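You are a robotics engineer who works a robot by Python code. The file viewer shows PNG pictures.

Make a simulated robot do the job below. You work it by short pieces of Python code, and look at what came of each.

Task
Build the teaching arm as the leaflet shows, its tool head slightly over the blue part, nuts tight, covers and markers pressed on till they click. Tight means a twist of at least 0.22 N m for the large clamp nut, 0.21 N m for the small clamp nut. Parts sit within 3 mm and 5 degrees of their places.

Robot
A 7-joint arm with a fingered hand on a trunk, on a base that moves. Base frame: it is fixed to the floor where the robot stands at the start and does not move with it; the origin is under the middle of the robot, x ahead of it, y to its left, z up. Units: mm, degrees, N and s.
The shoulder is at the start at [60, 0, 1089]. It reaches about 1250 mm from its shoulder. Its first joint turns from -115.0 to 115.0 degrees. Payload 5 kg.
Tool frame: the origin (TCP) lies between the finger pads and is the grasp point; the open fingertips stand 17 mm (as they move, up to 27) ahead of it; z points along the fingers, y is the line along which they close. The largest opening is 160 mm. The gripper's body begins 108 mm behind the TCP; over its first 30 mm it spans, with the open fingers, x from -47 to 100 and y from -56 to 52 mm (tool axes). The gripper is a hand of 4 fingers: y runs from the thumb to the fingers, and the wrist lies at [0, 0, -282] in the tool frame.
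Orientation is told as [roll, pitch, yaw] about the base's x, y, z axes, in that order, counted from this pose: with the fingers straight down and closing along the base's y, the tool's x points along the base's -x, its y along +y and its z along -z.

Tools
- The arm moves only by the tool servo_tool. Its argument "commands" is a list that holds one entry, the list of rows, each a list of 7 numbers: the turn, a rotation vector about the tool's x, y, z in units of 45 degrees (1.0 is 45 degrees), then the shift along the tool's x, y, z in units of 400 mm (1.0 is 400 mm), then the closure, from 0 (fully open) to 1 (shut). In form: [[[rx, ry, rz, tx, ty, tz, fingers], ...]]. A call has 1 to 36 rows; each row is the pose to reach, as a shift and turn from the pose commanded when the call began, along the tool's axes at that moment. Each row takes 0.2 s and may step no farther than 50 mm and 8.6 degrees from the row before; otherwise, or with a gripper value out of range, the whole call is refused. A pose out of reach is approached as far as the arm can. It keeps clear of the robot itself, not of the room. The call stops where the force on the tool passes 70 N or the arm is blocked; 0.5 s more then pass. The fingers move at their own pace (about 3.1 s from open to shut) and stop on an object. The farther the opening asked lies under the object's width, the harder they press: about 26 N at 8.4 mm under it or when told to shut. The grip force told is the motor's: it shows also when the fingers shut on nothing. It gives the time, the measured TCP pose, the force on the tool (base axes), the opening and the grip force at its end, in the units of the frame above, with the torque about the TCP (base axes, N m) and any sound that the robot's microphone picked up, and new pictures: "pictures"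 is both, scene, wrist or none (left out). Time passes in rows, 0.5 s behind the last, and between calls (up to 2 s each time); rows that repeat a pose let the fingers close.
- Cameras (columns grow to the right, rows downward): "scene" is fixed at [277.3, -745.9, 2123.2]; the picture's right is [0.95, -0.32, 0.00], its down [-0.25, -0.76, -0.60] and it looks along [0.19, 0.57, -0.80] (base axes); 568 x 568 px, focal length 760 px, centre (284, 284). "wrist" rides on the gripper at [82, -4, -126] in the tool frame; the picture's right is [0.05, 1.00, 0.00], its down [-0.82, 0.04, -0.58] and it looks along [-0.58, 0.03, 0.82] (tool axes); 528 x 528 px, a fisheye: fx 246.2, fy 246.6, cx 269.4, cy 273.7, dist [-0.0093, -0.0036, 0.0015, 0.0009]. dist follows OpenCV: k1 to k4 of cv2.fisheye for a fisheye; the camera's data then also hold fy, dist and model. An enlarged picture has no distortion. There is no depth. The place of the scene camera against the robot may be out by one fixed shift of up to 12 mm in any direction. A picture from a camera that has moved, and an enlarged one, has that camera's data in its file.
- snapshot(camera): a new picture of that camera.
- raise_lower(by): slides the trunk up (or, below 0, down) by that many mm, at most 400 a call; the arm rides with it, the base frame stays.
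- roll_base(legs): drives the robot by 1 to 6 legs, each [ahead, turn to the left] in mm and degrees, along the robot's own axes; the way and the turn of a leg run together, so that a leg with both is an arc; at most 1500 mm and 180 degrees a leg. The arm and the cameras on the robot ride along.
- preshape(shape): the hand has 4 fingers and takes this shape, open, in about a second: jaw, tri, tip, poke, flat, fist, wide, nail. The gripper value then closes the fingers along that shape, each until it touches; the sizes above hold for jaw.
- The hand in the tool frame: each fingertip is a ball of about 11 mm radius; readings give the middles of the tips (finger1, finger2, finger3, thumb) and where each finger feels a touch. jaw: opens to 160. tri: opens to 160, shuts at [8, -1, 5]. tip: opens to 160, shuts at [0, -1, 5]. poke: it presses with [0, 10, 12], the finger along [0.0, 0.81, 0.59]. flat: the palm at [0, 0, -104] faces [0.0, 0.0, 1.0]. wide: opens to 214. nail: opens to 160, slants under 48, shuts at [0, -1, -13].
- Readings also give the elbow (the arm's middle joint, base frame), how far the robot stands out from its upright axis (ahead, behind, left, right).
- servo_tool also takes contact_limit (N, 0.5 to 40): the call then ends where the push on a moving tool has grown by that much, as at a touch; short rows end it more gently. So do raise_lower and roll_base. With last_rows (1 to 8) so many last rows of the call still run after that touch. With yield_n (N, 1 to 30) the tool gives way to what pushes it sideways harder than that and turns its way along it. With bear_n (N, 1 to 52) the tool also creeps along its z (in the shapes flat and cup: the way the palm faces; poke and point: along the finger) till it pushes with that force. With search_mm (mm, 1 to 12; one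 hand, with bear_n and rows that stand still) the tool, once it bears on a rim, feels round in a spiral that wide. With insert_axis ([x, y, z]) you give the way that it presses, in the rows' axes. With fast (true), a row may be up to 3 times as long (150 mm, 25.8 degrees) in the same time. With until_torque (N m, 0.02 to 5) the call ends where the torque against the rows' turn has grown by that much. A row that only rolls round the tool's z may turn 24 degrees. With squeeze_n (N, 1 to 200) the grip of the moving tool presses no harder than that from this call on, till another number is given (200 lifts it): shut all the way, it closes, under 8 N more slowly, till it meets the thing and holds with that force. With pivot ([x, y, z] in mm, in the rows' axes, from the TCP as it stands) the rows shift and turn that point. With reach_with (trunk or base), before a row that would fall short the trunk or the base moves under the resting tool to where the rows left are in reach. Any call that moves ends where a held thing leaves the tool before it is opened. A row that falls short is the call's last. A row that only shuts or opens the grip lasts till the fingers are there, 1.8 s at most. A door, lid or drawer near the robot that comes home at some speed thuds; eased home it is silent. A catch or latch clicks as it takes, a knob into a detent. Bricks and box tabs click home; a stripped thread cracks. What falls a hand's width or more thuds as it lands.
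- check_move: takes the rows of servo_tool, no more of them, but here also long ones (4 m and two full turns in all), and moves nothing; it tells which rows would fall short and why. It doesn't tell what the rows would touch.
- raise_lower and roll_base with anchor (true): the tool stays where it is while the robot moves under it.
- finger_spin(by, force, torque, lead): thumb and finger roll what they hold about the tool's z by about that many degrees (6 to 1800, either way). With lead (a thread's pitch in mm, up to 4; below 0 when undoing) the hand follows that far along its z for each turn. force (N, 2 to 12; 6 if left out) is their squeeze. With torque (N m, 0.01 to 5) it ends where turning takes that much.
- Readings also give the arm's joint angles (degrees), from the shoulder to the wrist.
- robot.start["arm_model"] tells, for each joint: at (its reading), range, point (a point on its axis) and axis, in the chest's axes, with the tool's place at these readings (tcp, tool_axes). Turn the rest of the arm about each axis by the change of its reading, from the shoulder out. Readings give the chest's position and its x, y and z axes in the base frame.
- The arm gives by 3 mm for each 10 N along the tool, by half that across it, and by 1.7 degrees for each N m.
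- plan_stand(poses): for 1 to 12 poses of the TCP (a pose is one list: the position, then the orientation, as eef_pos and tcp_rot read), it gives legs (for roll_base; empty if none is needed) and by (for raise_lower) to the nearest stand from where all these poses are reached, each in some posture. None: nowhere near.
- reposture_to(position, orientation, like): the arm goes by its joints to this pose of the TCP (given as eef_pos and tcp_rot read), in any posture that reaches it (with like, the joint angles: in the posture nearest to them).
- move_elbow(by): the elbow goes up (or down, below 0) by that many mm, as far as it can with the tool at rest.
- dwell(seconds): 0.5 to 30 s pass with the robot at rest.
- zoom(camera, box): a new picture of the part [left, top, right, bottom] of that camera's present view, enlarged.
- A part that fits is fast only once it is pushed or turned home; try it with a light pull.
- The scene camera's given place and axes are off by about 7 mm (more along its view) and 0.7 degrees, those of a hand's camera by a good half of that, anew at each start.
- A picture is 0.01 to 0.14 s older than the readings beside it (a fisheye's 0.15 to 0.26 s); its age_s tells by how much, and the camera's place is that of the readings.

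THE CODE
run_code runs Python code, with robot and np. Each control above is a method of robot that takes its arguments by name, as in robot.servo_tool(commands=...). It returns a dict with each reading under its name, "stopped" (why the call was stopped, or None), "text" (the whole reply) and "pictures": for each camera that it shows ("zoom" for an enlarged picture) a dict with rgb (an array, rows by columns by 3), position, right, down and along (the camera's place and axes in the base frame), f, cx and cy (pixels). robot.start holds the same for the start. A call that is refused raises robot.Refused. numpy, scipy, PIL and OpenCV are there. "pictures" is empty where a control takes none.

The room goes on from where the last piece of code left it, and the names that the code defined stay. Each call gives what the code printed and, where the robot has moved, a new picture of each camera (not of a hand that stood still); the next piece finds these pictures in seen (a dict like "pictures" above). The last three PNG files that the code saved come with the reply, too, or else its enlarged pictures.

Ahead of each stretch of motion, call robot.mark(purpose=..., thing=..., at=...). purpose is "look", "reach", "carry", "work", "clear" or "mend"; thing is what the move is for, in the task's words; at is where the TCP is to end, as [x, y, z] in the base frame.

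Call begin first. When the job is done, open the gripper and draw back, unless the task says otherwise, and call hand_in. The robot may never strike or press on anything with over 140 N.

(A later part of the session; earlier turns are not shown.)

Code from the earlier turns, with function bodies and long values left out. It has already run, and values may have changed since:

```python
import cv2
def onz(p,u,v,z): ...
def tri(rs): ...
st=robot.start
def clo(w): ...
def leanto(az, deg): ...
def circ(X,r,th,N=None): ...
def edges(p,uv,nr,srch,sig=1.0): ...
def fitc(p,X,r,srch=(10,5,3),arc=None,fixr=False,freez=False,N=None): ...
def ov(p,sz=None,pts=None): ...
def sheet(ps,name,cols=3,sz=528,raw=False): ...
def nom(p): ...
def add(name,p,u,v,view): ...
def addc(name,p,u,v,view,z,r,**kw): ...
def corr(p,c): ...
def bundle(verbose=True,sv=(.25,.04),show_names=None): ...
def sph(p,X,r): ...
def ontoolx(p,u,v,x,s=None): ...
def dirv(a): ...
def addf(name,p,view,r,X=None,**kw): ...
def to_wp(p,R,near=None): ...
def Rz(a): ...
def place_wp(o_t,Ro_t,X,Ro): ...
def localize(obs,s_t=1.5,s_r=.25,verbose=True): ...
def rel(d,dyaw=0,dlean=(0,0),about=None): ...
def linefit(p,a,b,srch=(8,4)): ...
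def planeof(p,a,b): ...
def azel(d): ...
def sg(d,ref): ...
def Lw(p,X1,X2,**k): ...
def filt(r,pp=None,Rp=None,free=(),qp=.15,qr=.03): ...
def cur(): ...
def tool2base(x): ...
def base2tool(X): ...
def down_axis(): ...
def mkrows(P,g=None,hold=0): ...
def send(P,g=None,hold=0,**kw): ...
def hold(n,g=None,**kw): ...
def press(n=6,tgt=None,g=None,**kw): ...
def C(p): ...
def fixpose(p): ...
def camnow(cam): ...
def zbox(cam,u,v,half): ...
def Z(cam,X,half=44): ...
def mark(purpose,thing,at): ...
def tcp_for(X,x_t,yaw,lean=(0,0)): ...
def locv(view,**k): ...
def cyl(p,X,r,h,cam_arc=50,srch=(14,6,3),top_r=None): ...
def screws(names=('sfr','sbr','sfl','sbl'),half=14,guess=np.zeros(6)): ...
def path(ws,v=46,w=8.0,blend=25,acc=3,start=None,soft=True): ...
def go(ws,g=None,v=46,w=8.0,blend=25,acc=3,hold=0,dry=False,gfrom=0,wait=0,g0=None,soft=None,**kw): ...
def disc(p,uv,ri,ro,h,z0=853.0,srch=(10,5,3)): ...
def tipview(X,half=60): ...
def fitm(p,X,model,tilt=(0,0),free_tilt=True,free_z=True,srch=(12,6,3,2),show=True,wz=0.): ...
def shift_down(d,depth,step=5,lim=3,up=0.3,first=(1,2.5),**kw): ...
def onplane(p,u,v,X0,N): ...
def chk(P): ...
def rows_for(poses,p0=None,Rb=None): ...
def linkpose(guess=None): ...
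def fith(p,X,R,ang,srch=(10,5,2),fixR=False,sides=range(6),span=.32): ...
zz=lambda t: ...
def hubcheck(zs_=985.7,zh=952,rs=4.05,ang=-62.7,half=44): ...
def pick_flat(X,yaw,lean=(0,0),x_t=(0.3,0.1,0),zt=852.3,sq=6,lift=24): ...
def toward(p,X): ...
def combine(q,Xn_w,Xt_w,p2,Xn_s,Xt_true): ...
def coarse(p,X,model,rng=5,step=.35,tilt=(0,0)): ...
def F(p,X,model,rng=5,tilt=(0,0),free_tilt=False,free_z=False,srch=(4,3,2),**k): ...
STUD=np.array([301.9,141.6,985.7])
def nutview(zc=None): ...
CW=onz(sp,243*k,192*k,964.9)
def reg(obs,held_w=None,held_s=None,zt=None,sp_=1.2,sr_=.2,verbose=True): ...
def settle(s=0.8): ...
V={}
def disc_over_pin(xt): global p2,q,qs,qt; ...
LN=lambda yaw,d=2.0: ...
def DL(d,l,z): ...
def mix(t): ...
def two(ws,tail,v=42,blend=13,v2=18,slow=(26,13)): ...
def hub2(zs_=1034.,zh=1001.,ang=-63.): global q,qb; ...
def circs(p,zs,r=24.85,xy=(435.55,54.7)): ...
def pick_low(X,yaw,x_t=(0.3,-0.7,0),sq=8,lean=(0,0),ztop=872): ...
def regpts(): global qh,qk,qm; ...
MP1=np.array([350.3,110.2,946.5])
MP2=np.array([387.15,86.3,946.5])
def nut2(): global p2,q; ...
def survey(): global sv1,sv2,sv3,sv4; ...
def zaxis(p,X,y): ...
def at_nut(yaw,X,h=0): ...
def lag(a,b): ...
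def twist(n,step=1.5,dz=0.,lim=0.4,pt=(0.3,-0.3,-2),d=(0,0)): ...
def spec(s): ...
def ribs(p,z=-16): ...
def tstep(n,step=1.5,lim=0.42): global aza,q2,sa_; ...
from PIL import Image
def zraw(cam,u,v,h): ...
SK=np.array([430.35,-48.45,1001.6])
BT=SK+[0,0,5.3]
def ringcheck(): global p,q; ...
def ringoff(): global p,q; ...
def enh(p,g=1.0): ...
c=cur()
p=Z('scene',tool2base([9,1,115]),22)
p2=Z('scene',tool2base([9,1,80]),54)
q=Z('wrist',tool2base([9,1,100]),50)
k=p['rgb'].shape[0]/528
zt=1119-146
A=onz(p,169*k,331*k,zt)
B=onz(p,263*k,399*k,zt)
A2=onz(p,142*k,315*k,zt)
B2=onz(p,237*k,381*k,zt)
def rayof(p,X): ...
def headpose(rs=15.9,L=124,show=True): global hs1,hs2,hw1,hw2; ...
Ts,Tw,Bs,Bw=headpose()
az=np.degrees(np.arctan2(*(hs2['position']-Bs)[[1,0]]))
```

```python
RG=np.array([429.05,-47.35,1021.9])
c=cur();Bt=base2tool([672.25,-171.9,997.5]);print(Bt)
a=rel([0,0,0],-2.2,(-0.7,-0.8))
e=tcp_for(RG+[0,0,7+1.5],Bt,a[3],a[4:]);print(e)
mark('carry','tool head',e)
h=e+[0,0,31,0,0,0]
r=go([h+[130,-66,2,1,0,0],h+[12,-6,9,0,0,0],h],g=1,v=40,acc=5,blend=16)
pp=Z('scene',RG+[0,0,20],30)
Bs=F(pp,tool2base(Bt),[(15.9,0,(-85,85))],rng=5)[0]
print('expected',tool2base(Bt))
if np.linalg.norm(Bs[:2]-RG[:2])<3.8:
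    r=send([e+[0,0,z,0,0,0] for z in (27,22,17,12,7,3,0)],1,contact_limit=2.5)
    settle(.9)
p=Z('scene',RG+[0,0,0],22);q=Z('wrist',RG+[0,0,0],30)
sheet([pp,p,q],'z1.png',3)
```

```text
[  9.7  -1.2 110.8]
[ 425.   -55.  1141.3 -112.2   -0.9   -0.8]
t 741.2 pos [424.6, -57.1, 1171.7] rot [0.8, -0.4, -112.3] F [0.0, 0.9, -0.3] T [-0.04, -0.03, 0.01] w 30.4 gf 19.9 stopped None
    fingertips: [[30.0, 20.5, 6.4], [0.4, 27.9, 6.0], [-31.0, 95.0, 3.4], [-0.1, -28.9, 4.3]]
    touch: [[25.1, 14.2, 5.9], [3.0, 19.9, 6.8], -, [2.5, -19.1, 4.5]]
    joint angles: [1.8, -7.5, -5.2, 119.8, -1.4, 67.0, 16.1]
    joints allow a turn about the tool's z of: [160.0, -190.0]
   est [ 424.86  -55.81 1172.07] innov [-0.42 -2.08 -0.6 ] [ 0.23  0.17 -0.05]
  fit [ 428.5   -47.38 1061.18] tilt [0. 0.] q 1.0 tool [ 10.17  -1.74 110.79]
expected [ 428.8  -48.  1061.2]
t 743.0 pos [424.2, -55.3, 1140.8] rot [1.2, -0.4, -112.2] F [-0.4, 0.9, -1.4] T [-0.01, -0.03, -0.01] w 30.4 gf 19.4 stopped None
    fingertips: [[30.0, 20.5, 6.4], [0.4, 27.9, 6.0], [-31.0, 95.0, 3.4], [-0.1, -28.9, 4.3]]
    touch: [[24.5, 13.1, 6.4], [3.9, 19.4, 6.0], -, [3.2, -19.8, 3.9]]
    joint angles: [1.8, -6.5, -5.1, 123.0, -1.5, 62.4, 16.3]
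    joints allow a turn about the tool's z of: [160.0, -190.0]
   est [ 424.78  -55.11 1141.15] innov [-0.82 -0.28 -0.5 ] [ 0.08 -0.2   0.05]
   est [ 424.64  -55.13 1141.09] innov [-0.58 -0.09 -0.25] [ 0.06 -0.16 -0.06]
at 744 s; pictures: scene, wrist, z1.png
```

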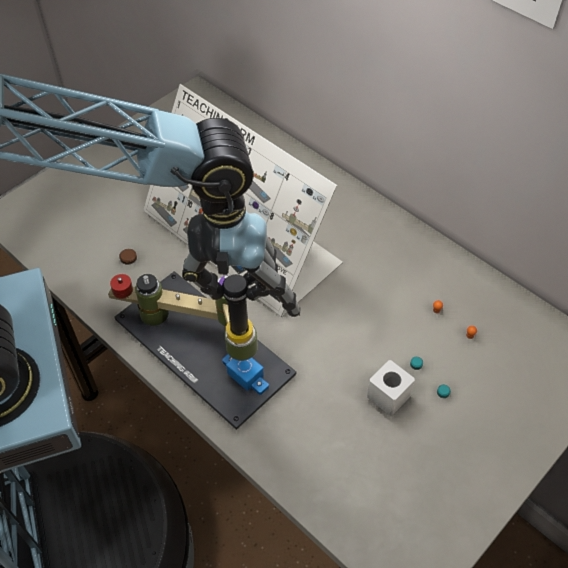

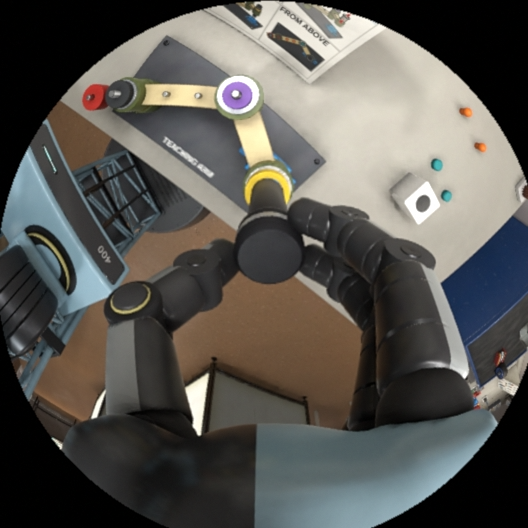

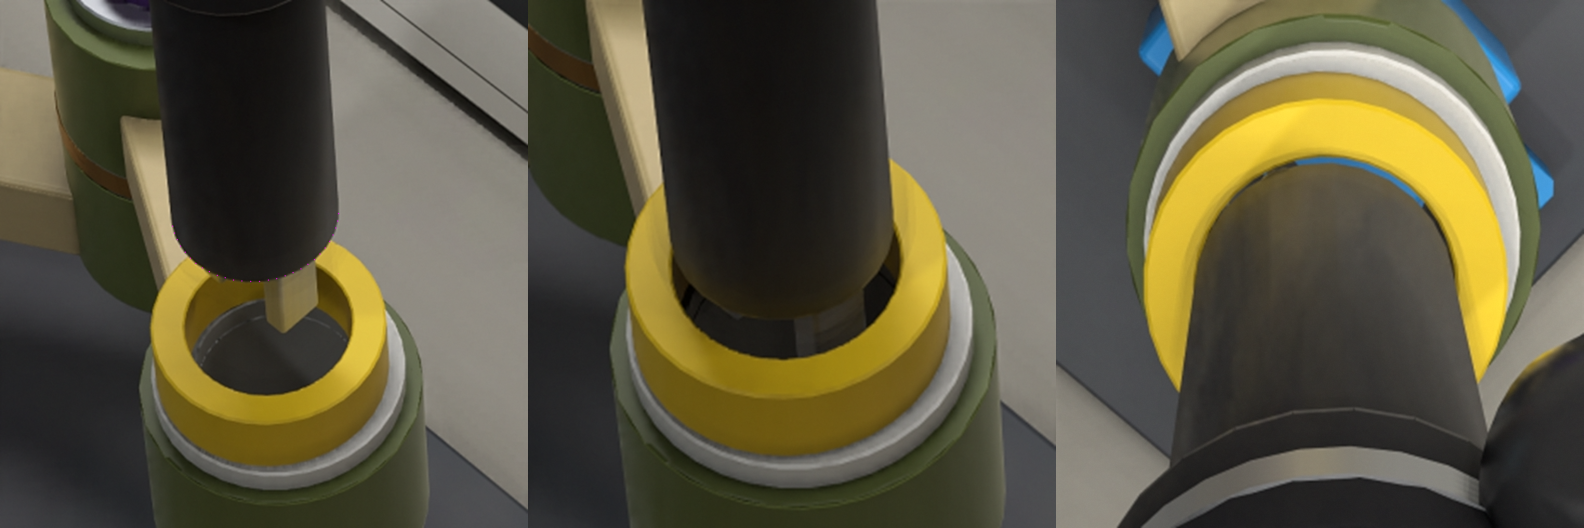

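```python
p=Z('scene',RG+[0,0,-2],20);q=Z('wrist',RG+[0,0,0],26)
B0=tool2base(Bt)
Bs=F(p,B0,[(15.9,0,(-80,80))],rng=3)[0]
Rs=F(p,RG,[(16.55,0,(-90,90)),(23.2,0,(-60,60))],rng=1.5)[0]
Ks=F(p,BT,[(24.85,-5.3,(-80,80))],rng=1.5)[0]
Bw=F(q,B0,[(15.9,0,(-65,65))],rng=2)[0]
Rw=F(q,RG+[0,0,1.5],[(16.55,0,(-80,80)),(23.2,0,(-110,110))],rng=3,free_z=True)[0]
Kw=F(q,BT+[0,0,Rw[2]-RG[2]],[(24.85,-.3,(-90,-50,50,90)),(27.85,-5.3,(-90,-35,35,90))],rng=3,free_z=False)[0]
sheet([p,q],'z1.png',2,sz=800)
x=reg([(q,Rw,Rs,.15)],(q,Bw),(p,Bs),zt=2.5,sp_=2)
print('ring',Rs,'bush',Ks,'wrist bush-ring',Kw-Rw)
Ts,Tw,_,_=headpose(L=123)
x2=reg([(q,Rw,Rs,.15)],(hw1,Tw),(hs1,Ts),zt=1,sp_=2)
```

```text
fit [ 429.09  -46.52 1030.2 ] tilt [0. 0.] q 0.98 tool [ 10.61  -1.27 110.8 ]
  fit [ 429.09  -47.08 1021.9 ] tilt [0. 0.] q 1.0 tool [ 10.16  -1.21 119.1 ]
  fit [ 430.06  -47.98 1006.9 ] tilt [0. 0.] q 1.0 tool [  9.83  -0.27 134.13]
  fit [ 429.2   -46.92 1030.2 ] tilt [0. 0.] q 1.0 tool [ 10.28  -1.01 110.81]
  fit [ 428.46  -49.25 1022.96] tilt [0. 0.] q 1.0 tool [  7.91  -0.95 118.06]
  fit [ 430.1   -48.52 1007.96] tilt [0. 0.] q 0.79 tool [  9.33  -0.   133.07]
  pose corr [ 0.46  2.04 -1.27  0.04 -0.03  0.01] held [ 429.57  -45.09 1027.97] +- [0.14 0.15 0.31] chi2 3.0
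  res [0.6 0.4 0.8]
ring [ 429.1  -47.1 1021.9] bush [ 430.1  -48.  1006.9] wrist bush-ring [  1.6   0.7 -15. ]
  fit [ 428.15  -49.73 1153.23] tilt [0. 0.] q 1.0 tool [  6.22   1.44 -12.17]
  fit [ 429.37  -46.35 1153.38] tilt [0. 0.] q 1.0 tool [  9.81   1.3  -12.35]
  fit [ 427.75  -53.1  1030.25] tilt [0. 0.] q 0.95 tool [  4.01  -0.01 110.82]
  fit [ 429.19  -46.91 1030.25] tilt [0. 0.] q 1.0 tool [ 10.28  -1.02 110.75]
T [ 428.71  -47.93 1150.72] [0.2, 0.2] B [ 428.64  -48.85 1023.72] [0.1, 0.1] d [  0.07   0.92 127.  ] tilt deg [0.03 0.42]
  pose corr [-0.02  1.17 -4.02  0.05 -0.16  0.  ] held [ 429.06  -45.95 1148.14] +- [0.2  0.37 0.53] chi2 7.0
  res [0.3 0.2 0.4]
at 744 s; pictures: z1.png
```

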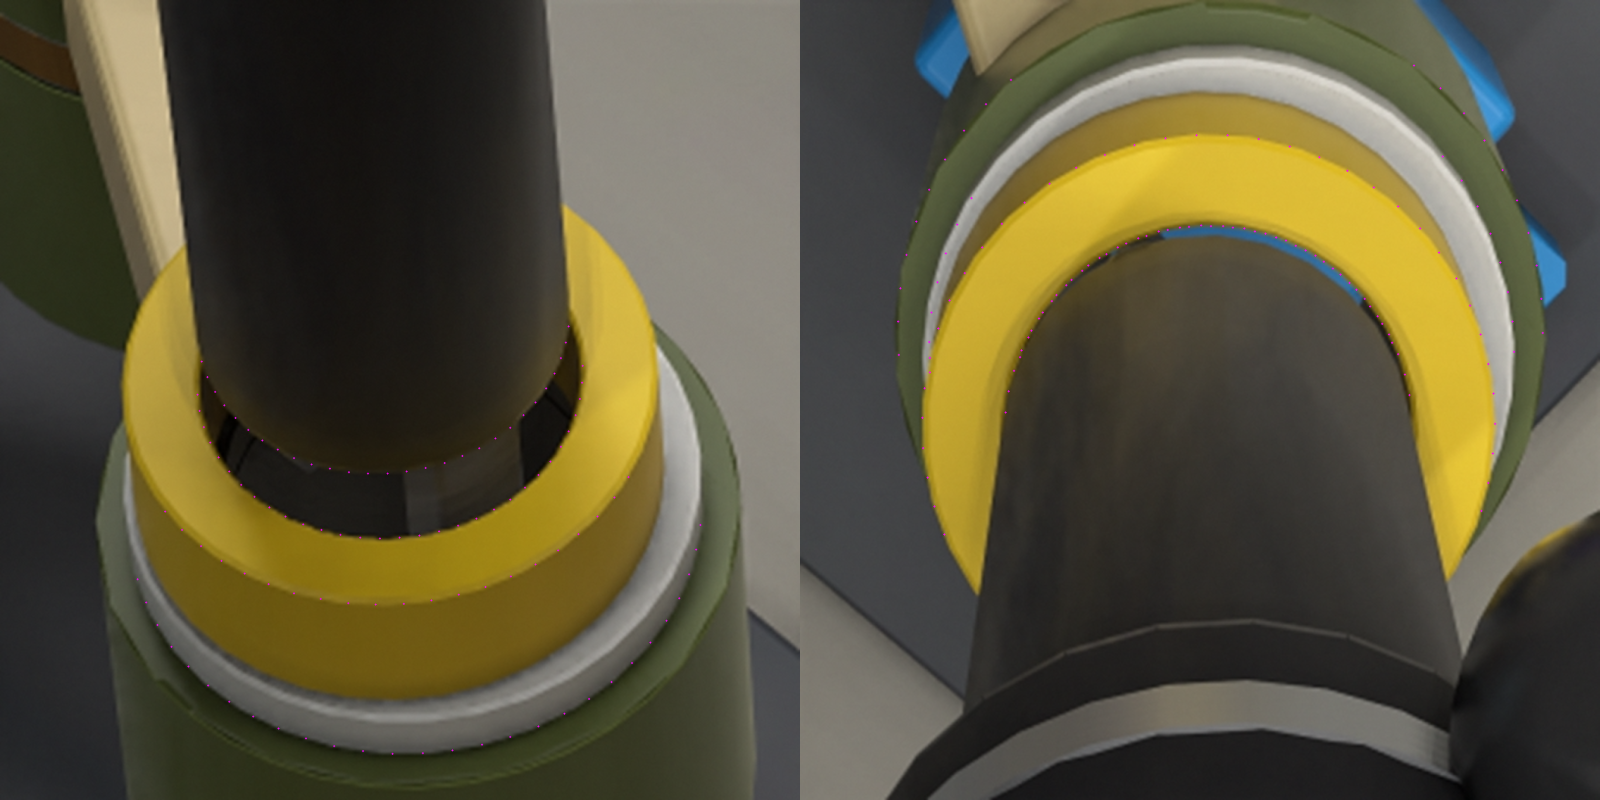

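```python
c0=cur()
a=rel([-0.42,-1.95,0],0,(-0.25,0.15),about=[429.5,-45.1,1028])
r=send([a,a]+[a-[0,0,z,0,0,0] for z in (1.5,3.5,5.5,7.5,10,13,15.5)],1,contact_limit=2.5)
print('down',c0[2]-cur()[2])
p=Z('scene',RG+[0,0,-2],20);q=Z('wrist',RG+[0,0,0],28)
Rs=F(p,RG,[(23.2,0,(-90,90)),(23.3,-15.2,(-60,60))],rng=2.5)[0]
Ks=F(p,BT,[(24.85,-5.3,(-80,80))],rng=1.5)[0]
sheet([p,q],'z1.png',2,sz=800)
```

```text
t 746.2 pos [426.4, -55.3, 1124.3] rot [1.2, -0.9, -112.4] F [0.5, 0.8, -0.6] T [0.0, 0.04, -0.02] w 30.4 gf 20.2 stopped None
    fingertips: [[30.0, 20.5, 6.4], [0.4, 27.9, 6.0], [-31.0, 95.0, 3.4], [-0.1, -28.9, 4.3]]
    touch: [[24.7, 14.1, 6.1], [3.3, 19.6, 5.5], -, [3.3, -18.8, 3.4]]
    joint angles: [1.7, -5.6, -4.9, 124.3, -2.0, 60.3, 16.9]
    joints allow a turn about the tool's z of: [150.0, -190.0]
   est [ 424.93  -56.3  1125.34] innov [ 1.89  1.29 -1.34] [-0.16 -0.09 -0.15]
down 15.74323101833943
  fit [ 429.15  -46.54 1021.9 ] tilt [0. 0.] q 0.96 tool [ 12.08  -1.74 103.27]
  fit [ 430.06  -47.98 1006.9 ] tilt [0. 0.] q 1.0 tool [ 11.31  -0.64 118.31]
at 746 s; pictures: scene, wrist, z1.png
```

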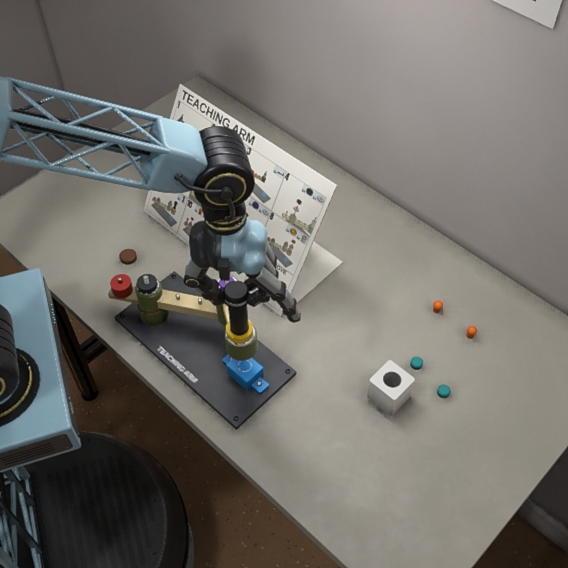

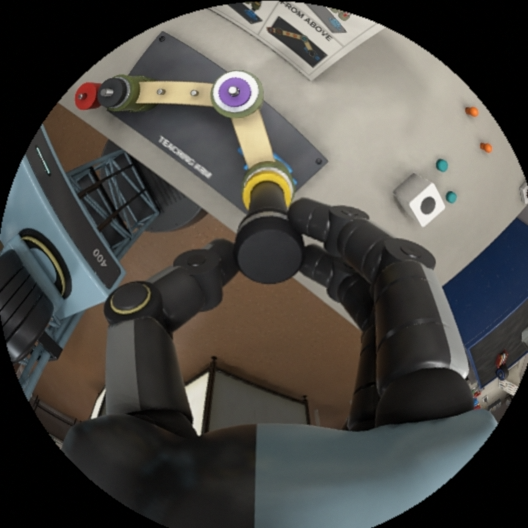

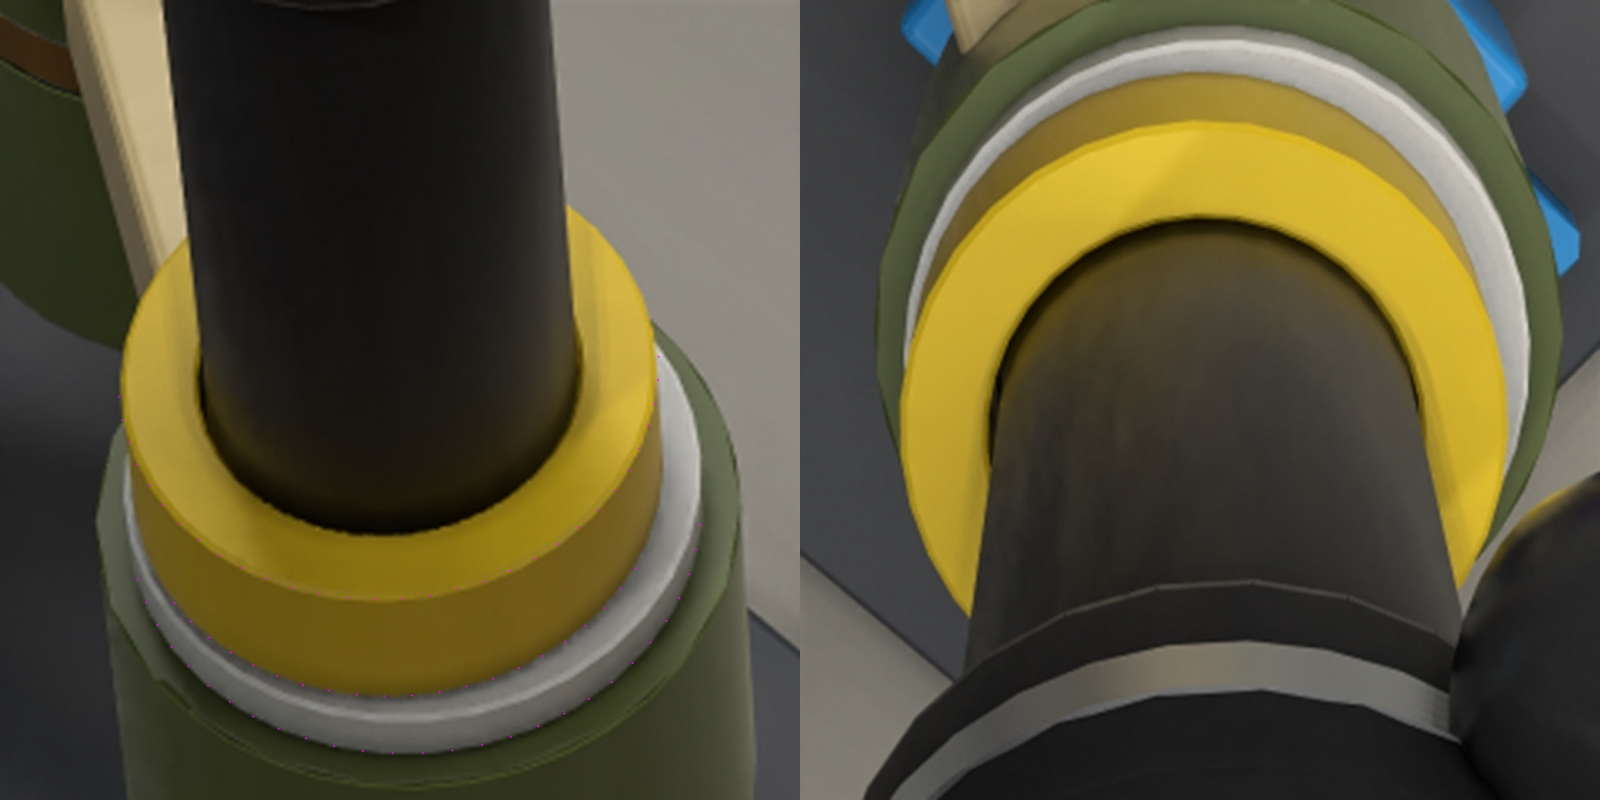

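```python
c0=cur()
a=rel([0.75,-1.35,0])
r=send([a,a]+[a-[0,0,z,0,0,0] for z in (1.5,3.5,5.5,7.5,10,13,17,22)],1,contact_limit=2.5)
print('down',c0[2]-cur()[2])
p=Z('scene',RG+[0,0,-2],20);q=Z('wrist',RG+[0,0,0],28)
Rs=F(p,RG,[(23.2,0,(-90,90)),(23.3,-15.2,(-60,60))],rng=2.5)[0]
Ks=F(p,BT,[(24.85,-5.3,(-80,80))],rng=1.5)[0]
sheet([p,q],'z1.png',2,sz=800)
```

```text
t 748.5 pos [427.2, -57.2, 1107.1] rot [1.2, -0.9, -112.4] F [0.2, 0.1, -1.1] T [-0.02, 0.03, -0.04] w 30.4 gf 19.7 stopped None
    fingertips: [[30.0, 20.5, 6.4], [0.4, 27.9, 6.0], [-31.0, 95.0, 3.4], [-0.1, -28.9, 4.3]]
    touch: [[24.4, 14.1, 5.7], [3.5, 20.2, 5.8], -, [3.3, -19.3, 4.0]]
    joint angles: [1.8, -4.5, -5.1, 125.7, -1.9, 57.8, 16.7]
    joints allow a turn about the tool's z of: [150.0, -190.0]
   est [ 425.99  -57.56 1104.12] innov [1.52 0.45 3.76] [-0.13 -0.07 -0.12]
down 21.22659253823258
  fit [ 430.15  -47.81 1021.9 ] tilt [0. 0.] q 0.91 tool [11.77 -1.43 82.05]
  fit [ 430.16  -48.29 1006.9 ] tilt [0. 0.] q 1.0 tool [11.54 -1.53 97.05]
at 749 s; pictures: scene, wrist, z1.png
```

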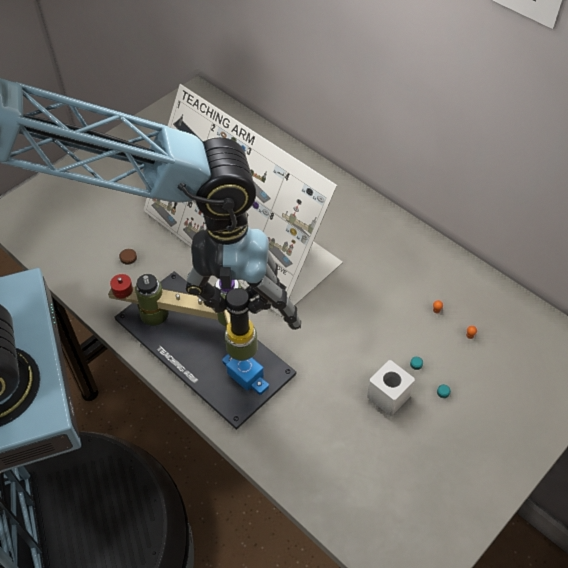

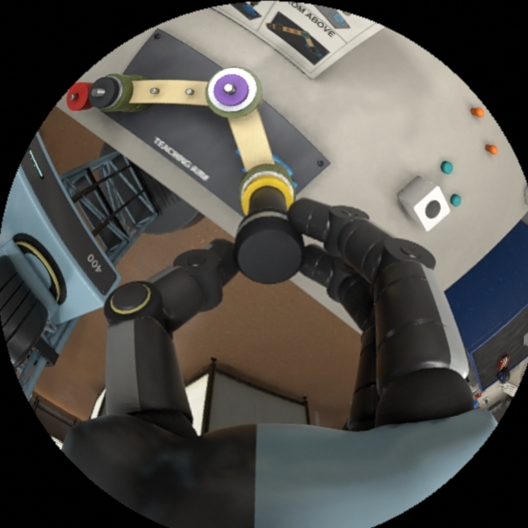

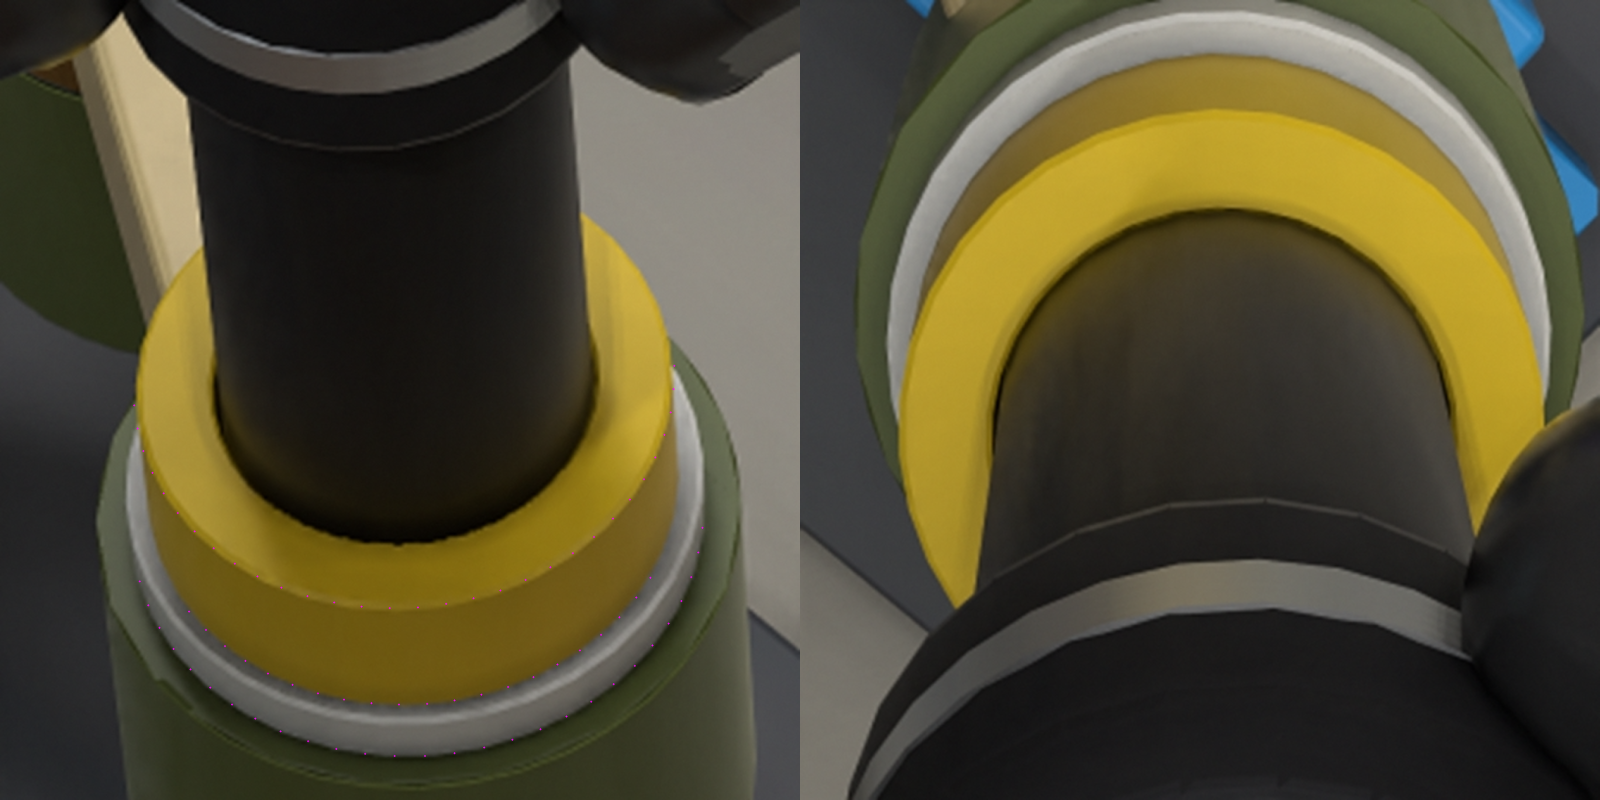

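```python
c0=cur()
zs_=[3,8,13,18,23,28,33,38,43,48,52,55,57.5,59.5,61,62.5,64,66,68]
r=send([c0+[0.6*min(1,z/40),-0.8*min(1,z/40),-z,0,0,0] for z in zs_],1,contact_limit=3.5)
print('down',c0[2]-cur()[2])
p=Z('scene',RG+[0,0,-4],24);q=Z('wrist',RG+[0,0,10],60)
Rs=F(p,RG,[(23.3,-15.2,(-60,60))],rng=2.5)[0]
Ks=F(p,SK,[(27.85,-41.5,(-75,75))],rng=2.5)[0]
pb=Z('scene',[431.5,-49.9,915],24)
sheet([p,q,pb],'z1.png',3,sz=568)
```

```text
t 752.8 pos [425.7, -58.2, 1041.5] rot [1.2, -0.8, -112.3] F [0.6, 1.9, 1.8] T [0.11, -0.03, -0.01] w 30.3 gf 19.8 stopped stopped in row 19: the force on the tool changed by as much as was asked; the commanded pose now lies on the row's line, as far along as the tool got
    fingertips: [[30.6, 19.2, 5.7], [-0.3, 27.2, 6.3], [-31.0, 95.0, 3.4], [-0.1, -28.9, 4.3]]
    touch: [[24.8, 13.1, 5.9], [3.4, 19.9, 6.2], -, [2.7, -19.9, 4.2]]
    joint angles: [2.1, -0.2, -5.3, 130.5, -1.4, 48.9, 15.9]
    joints allow a turn about the tool's z of: [150.0, -180.0]
    stopped in row 19: the force on the tool changed by as much as was asked; the commanded pose now lies on the row's line, as far along as the tool got
   est [ 426.41  -58.33 1041.5 ] innov [-0.89  0.16  0.  ] [-0.02 -0.1   0.  ]
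down 62.61806877561867
  fit [ 429.33  -48.63 1021.9 ] tilt [0. 0.] q 0.93 tool [10.36 -1.36 19.43]
  fit [ 431.03  -47.06 1001.6 ] tilt [0. 0.] q 0.19 tool [12.74 -0.78 39.71]
at 753 s; pictures: scene, wrist, z1.png
```

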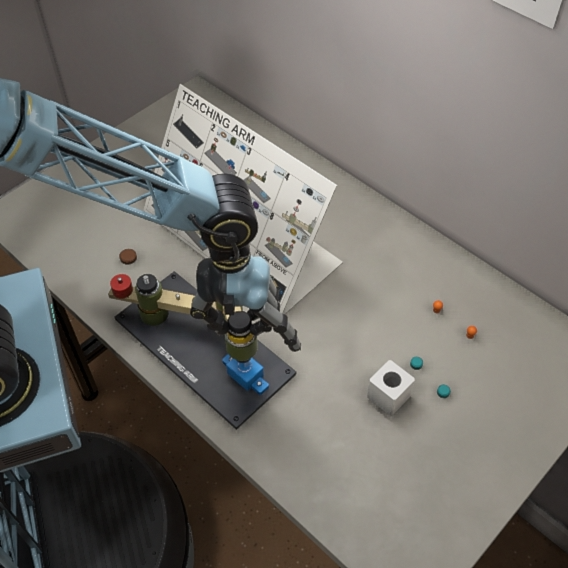

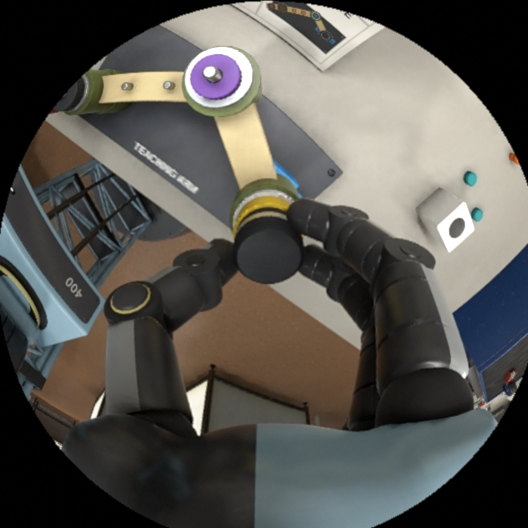

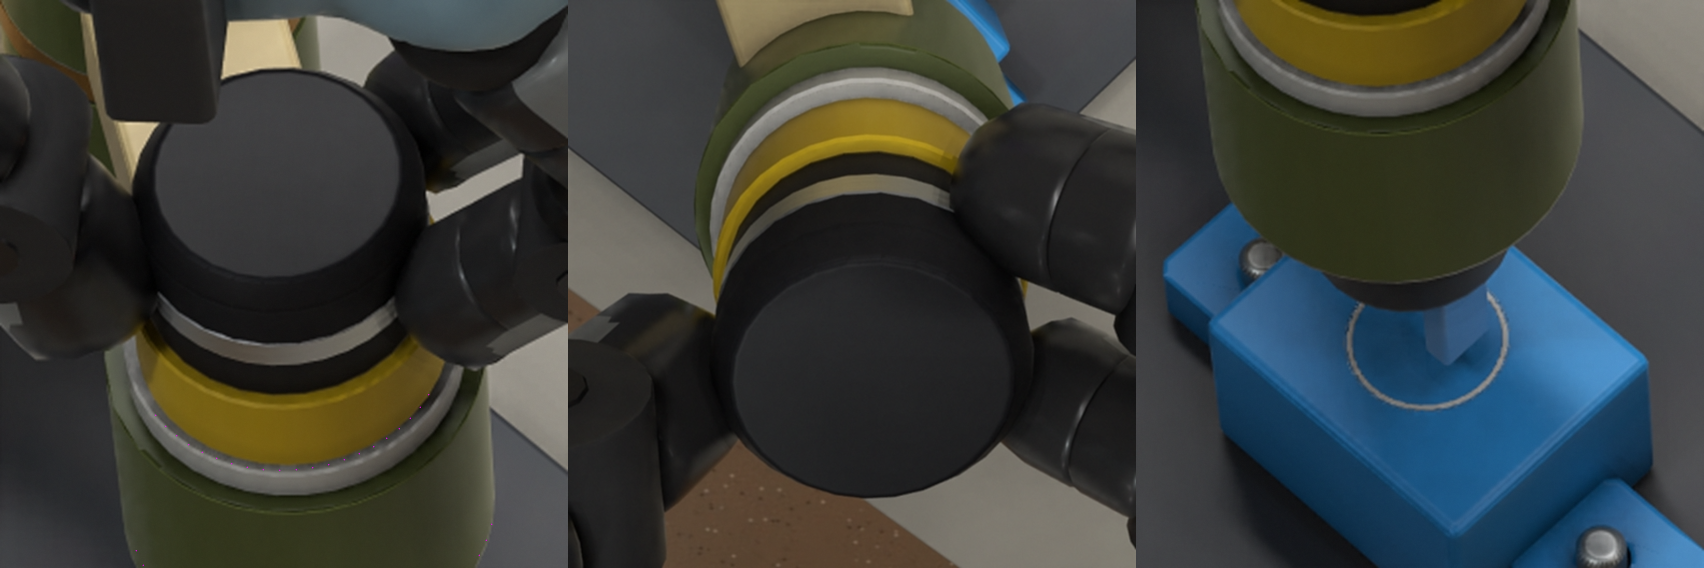

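```python
pb=Z('scene',[431.5,-49.9,925],20)
Ks=F(pb,SK,[(27.85,-41.5,(-75,75))],rng=2.5)[0]
Sb=F(pb,[430.5,-48.5,928],[(15.9,0,(-45,45))],rng=3)[0]
Bc=fitc(pb,[431.6,-49.8,898.2],12,srch=(8,4,2),arc=(170,350));print(Bc)
Image.fromarray(cv2.resize(enh(pb,.7).astype(np.uint8),(1136,1136),interpolation=cv2.INTER_CUBIC)).save('z1.png')
sheet([pb],'z2.png',1,sz=800)
print(st['mean force'] if 'mean force' in st else '')
```

```text
fit [ 430.09  -48.28 1001.6 ] tilt [0. 0.] q 0.75 tool [11.26 -1.18 39.73]
  fit [431.21 -46.43 928.  ] tilt [0. 0.] q 1.0 tool [ 14.44  -2.28 113.28]
(array([431.5, -49.9, 898.2]), np.float64(11.774282972297943), np.float64(1.0))
at 753 s; pictures: z1.png, z2.png
```

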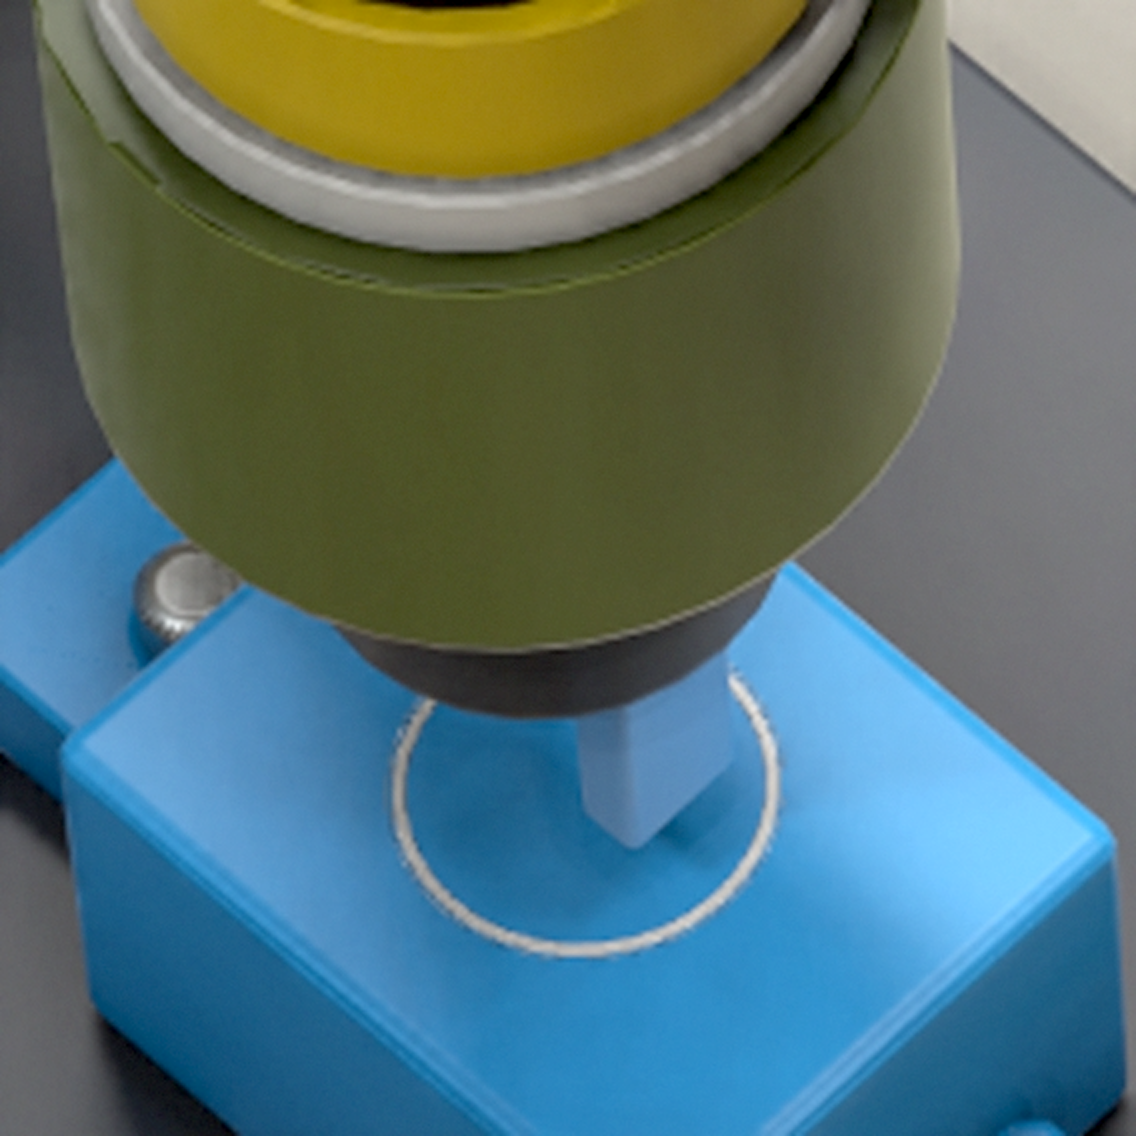

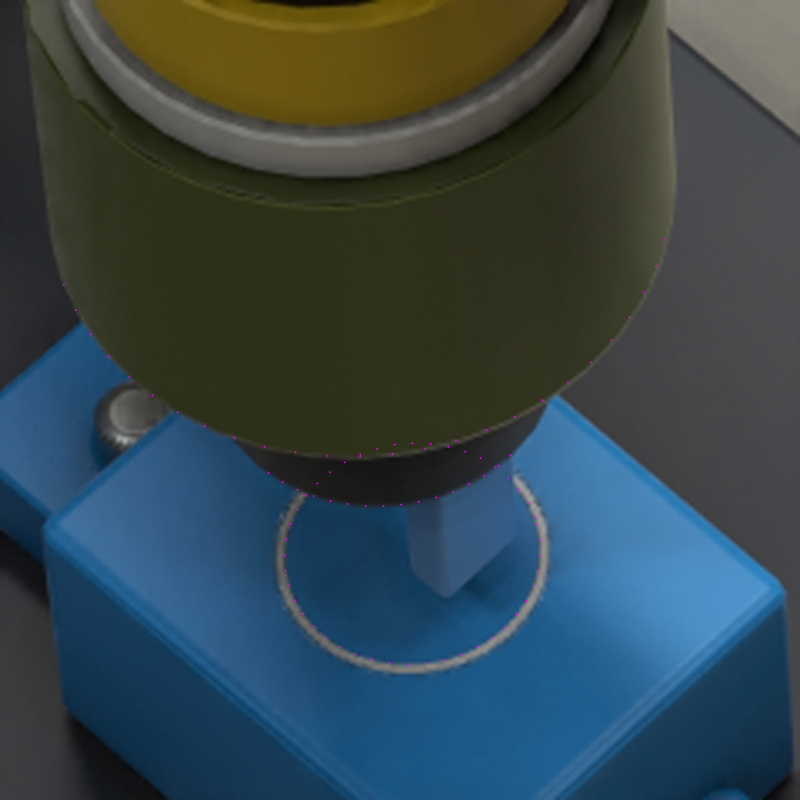

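```python
c0=cur()
a=c0+[1.0,0.2,0.5,0,0,0]
r=send([(a+c0)/2,a,a],1)
pb=Z('scene',[431.5,-49.9,935],26);Ks=F(pb,SK,[(27.85,-41.5,(-75,75))],rng=2.5)[0]
mark('clear','tool head',a+[0,0,52,0,0,0])
r=hold(1,clo(60))
r=go([a+[0,0,30,0,0,0],a+[-4,6,54,2,0.5,0.4]],g=clo(64),v=25,acc=2,blend=8)
pb=Z('scene',[431.5,-49.9,935],26);Ks=F(pb,SK,[(27.85,-41.5,(-75,75))],rng=2.5)[0]
Sb=F(pb,[430.5,-48.5,926],[(15.9,0,(-45,45))],rng=3)[0]
p=Z('scene',RG+[0,0,-4],26)
sheet([pb,p],'z1.png',2,sz=700)
sv2=Z('scene',[280,157,975],28)
print('main',F(sv2,STUD,[(3.95,0,(0,360))],rng=4)[0],'cw',F(sv2,CW,[(2.4,0,(0,360))],rng=4)[0],STUD,CW)
sv4=Z('scene',[368,97,946],16);print(F(sv4,MP1,[(2.45,0,(0,360))],rng=4)[0],F(sv4,MP2,[(2.45,0,(0,360))],rng=4)[0])
sheet([sv2,sv4],'z2.png',2,sz=700)
```

```text
t 753.4 pos [426.8, -57.6, 1042.0] rot [1.0, -0.8, -112.2] F [-0.9, 2.0, 1.6] T [0.04, 0.07, -0.01] w 30.3 gf 20.2 stopped None
    fingertips: [[30.6, 19.2, 5.7], [-0.3, 27.2, 6.3], [-31.0, 95.0, 3.4], [-0.1, -28.9, 4.3]]
    touch: [[24.4, 12.7, 5.8], [2.9, 19.9, 5.9], -, [2.8, -20.3, 3.6]]
    joint angles: [2.1, -0.1, -5.3, 130.3, -1.4, 49.0, 15.9]
    joints allow a turn about the tool's z of: [150.0, -180.0]
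   est [ 427.29  -58.02 1042.  ] innov [-0.61  0.53  0.  ] [0.06 0.1  0.1 ]
  fit [ 430.02  -48.43 1001.6 ] tilt [0. 0.] q 0.92 tool [10.48 -1.88 40.23]
t 755.0 pos [427.2, -58.1, 1041.9] rot [1.2, -0.8, -112.3] F [-0.1, 0.3, -0.1] T [0.0, 0.0, 0.03] w 59.6 gf 0.2 stopped None
    mean force: [-0.24, 0.68, 0.48]
    fingertips: [[30.1, 39.7, 5.1], [-0.9, 40.6, 6.4], [-29.8, 122.6, -13.3], [0.0, -42.7, 4.4]]
    joint angles: [2.1, -0.1, -5.3, 130.4, -1.5, 48.8, 16.0]
    joints allow a turn about the tool's z of: [150.0, -180.0]
t 756.4 pos [423.1, -51.8, 1095.7] rot [0.6, -0.8, -110.5] F [0.1, -0.2, -0.2] T [0.03, 0.0, 0.04] w 62.8 gf 0.0 stopped None
    fingertips: [[30.5, 42.2, 6.2], [0.6, 42.0, 5.7], [-29.8, 122.6, -13.3], [-0.4, -44.7, 2.9]]
    joint angles: [1.7, -3.9, -4.9, 126.6, -1.5, 56.9, 15.0]
    joints allow a turn about the tool's z of: [160.0, -180.0]
   est [ 423.35  -52.06 1095.89] innov [-0.31  0.33 -0.3 ] [-0.28  0.04 -0.21]
  fit [ 430.03  -48.41 1001.6 ] tilt [0. 0.] q 0.94 tool [ 6.68  4.09 94.27]
  fit [431.12 -45.91 926.  ] tilt [0. 0.] q 1.0 tool [ 10.15   3.51 169.84]
  fit [301.78 141.76 985.7 ] tilt [0. 0.] q 1.0 tool [ 140.61 -182.37  107.05]
  fit [254.96 170.54 964.9 ] tilt [0. 0.] q 0.76 tool [ 151.54 -236.47  127.22]
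main [301.8 141.8 985.7] cw [255.  170.5 964.9] [301.9 141.6 985.7] [255.2 172.4 964.9]
  fit [350.64 111.05 946.5 ] tilt [0. 0.] q 0.88 tool [ 129.18 -126.27  146.91]
  fit [383.37  83.18 946.5 ] tilt [0. 0.] q 0.48 tool [114.41 -85.9  147.44]
[350.6 111.1 946.5] [383.4  83.2 946.5]
at 756 s; pictures: scene, wrist, z1.png, z2.png
```

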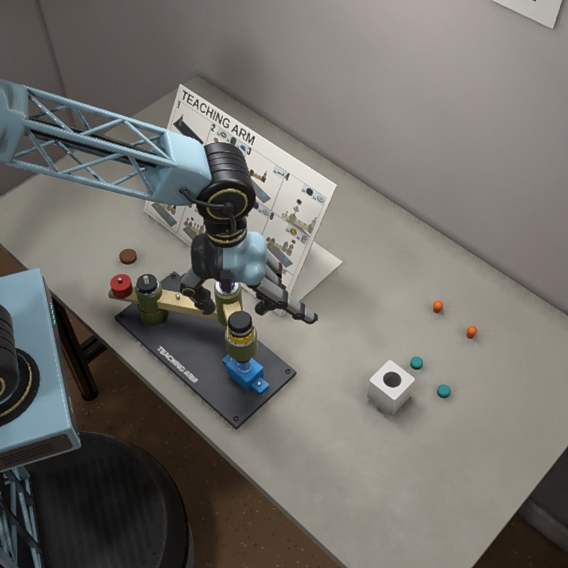

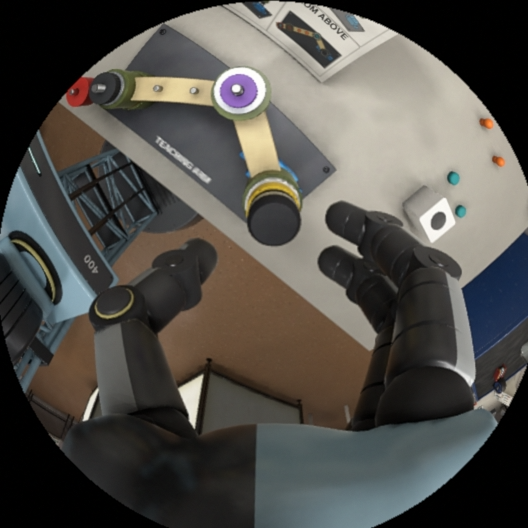

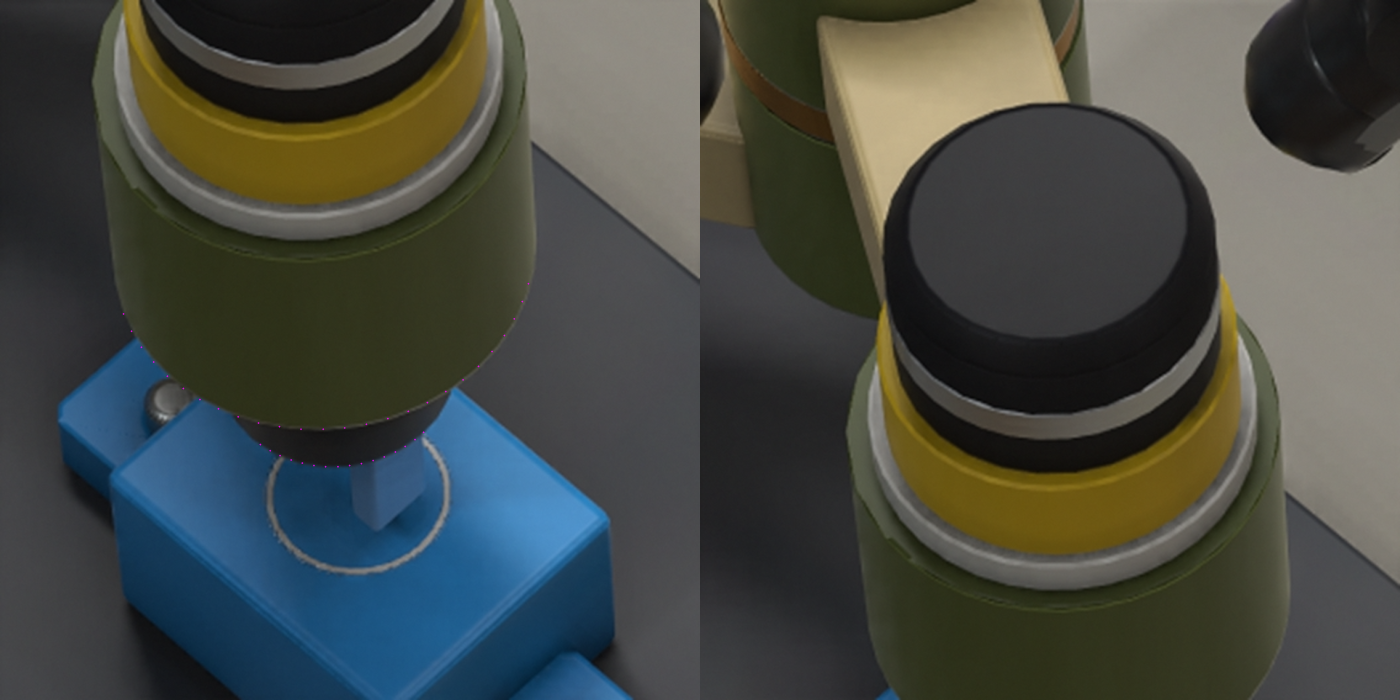

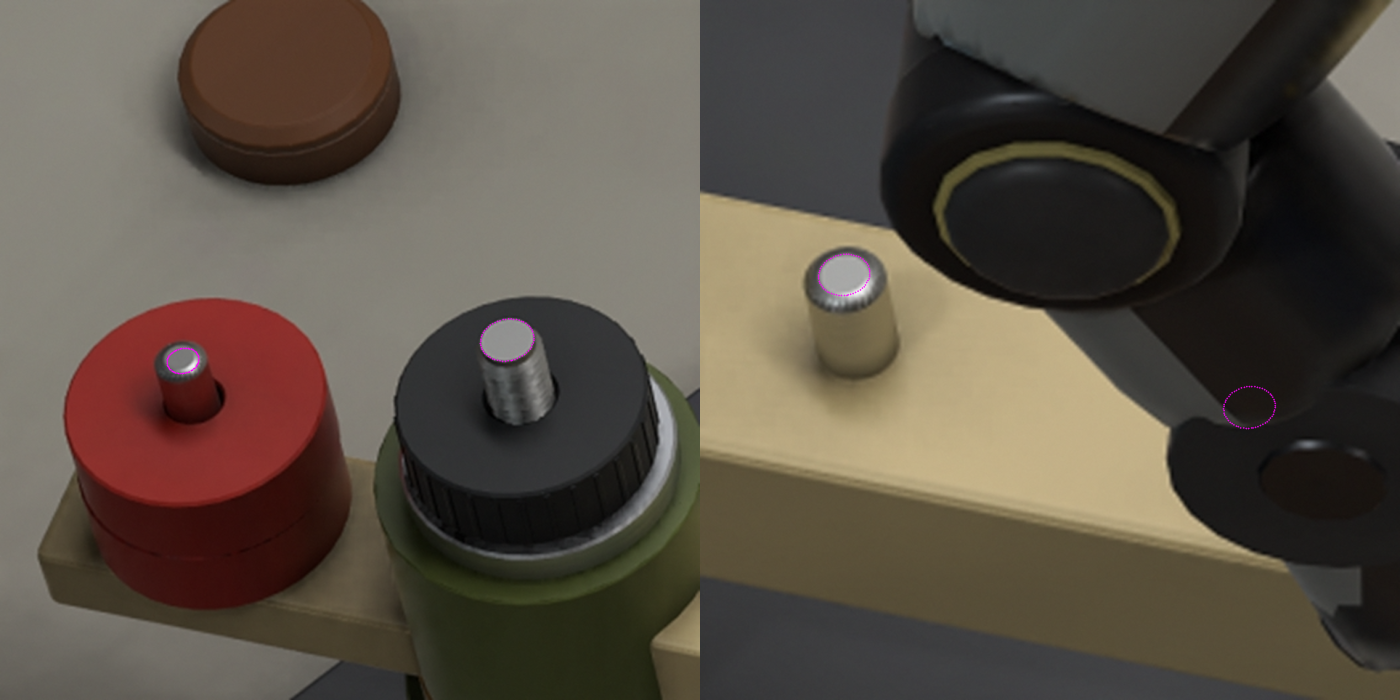

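```python
M1=np.array([840,-26,871.]);M2=np.array([876.8,-103.7,871.]);T1=np.array([770.7,-200.3,865.2]);T2=np.array([747,-129,865.2]);BR=np.array([283.1,308.7,865.5])
s=[Z('scene',M1-[0,0,4],14),Z('scene',M2-[0,0,4],14),Z('scene',T1-[0,0,5],14),Z('scene',T2-[0,0,5],14),Z('scene',BR-[0,0,5],14)]
w=[Z('wrist',M1-[0,0,4],14),Z('wrist',M2-[0,0,4],14),Z('wrist',T1-[0,0,5],14),Z('wrist',T2-[0,0,5],14)]
sheet(s+w,'z1.png',3,sz=500,raw=True)
sheet([V[k] for k in ('m1','m2','m2b','teal','teal2')],'z2.png',3,sz=500,raw=True)
```

```text
at 756 s; pictures: z1.png, z2.png
```

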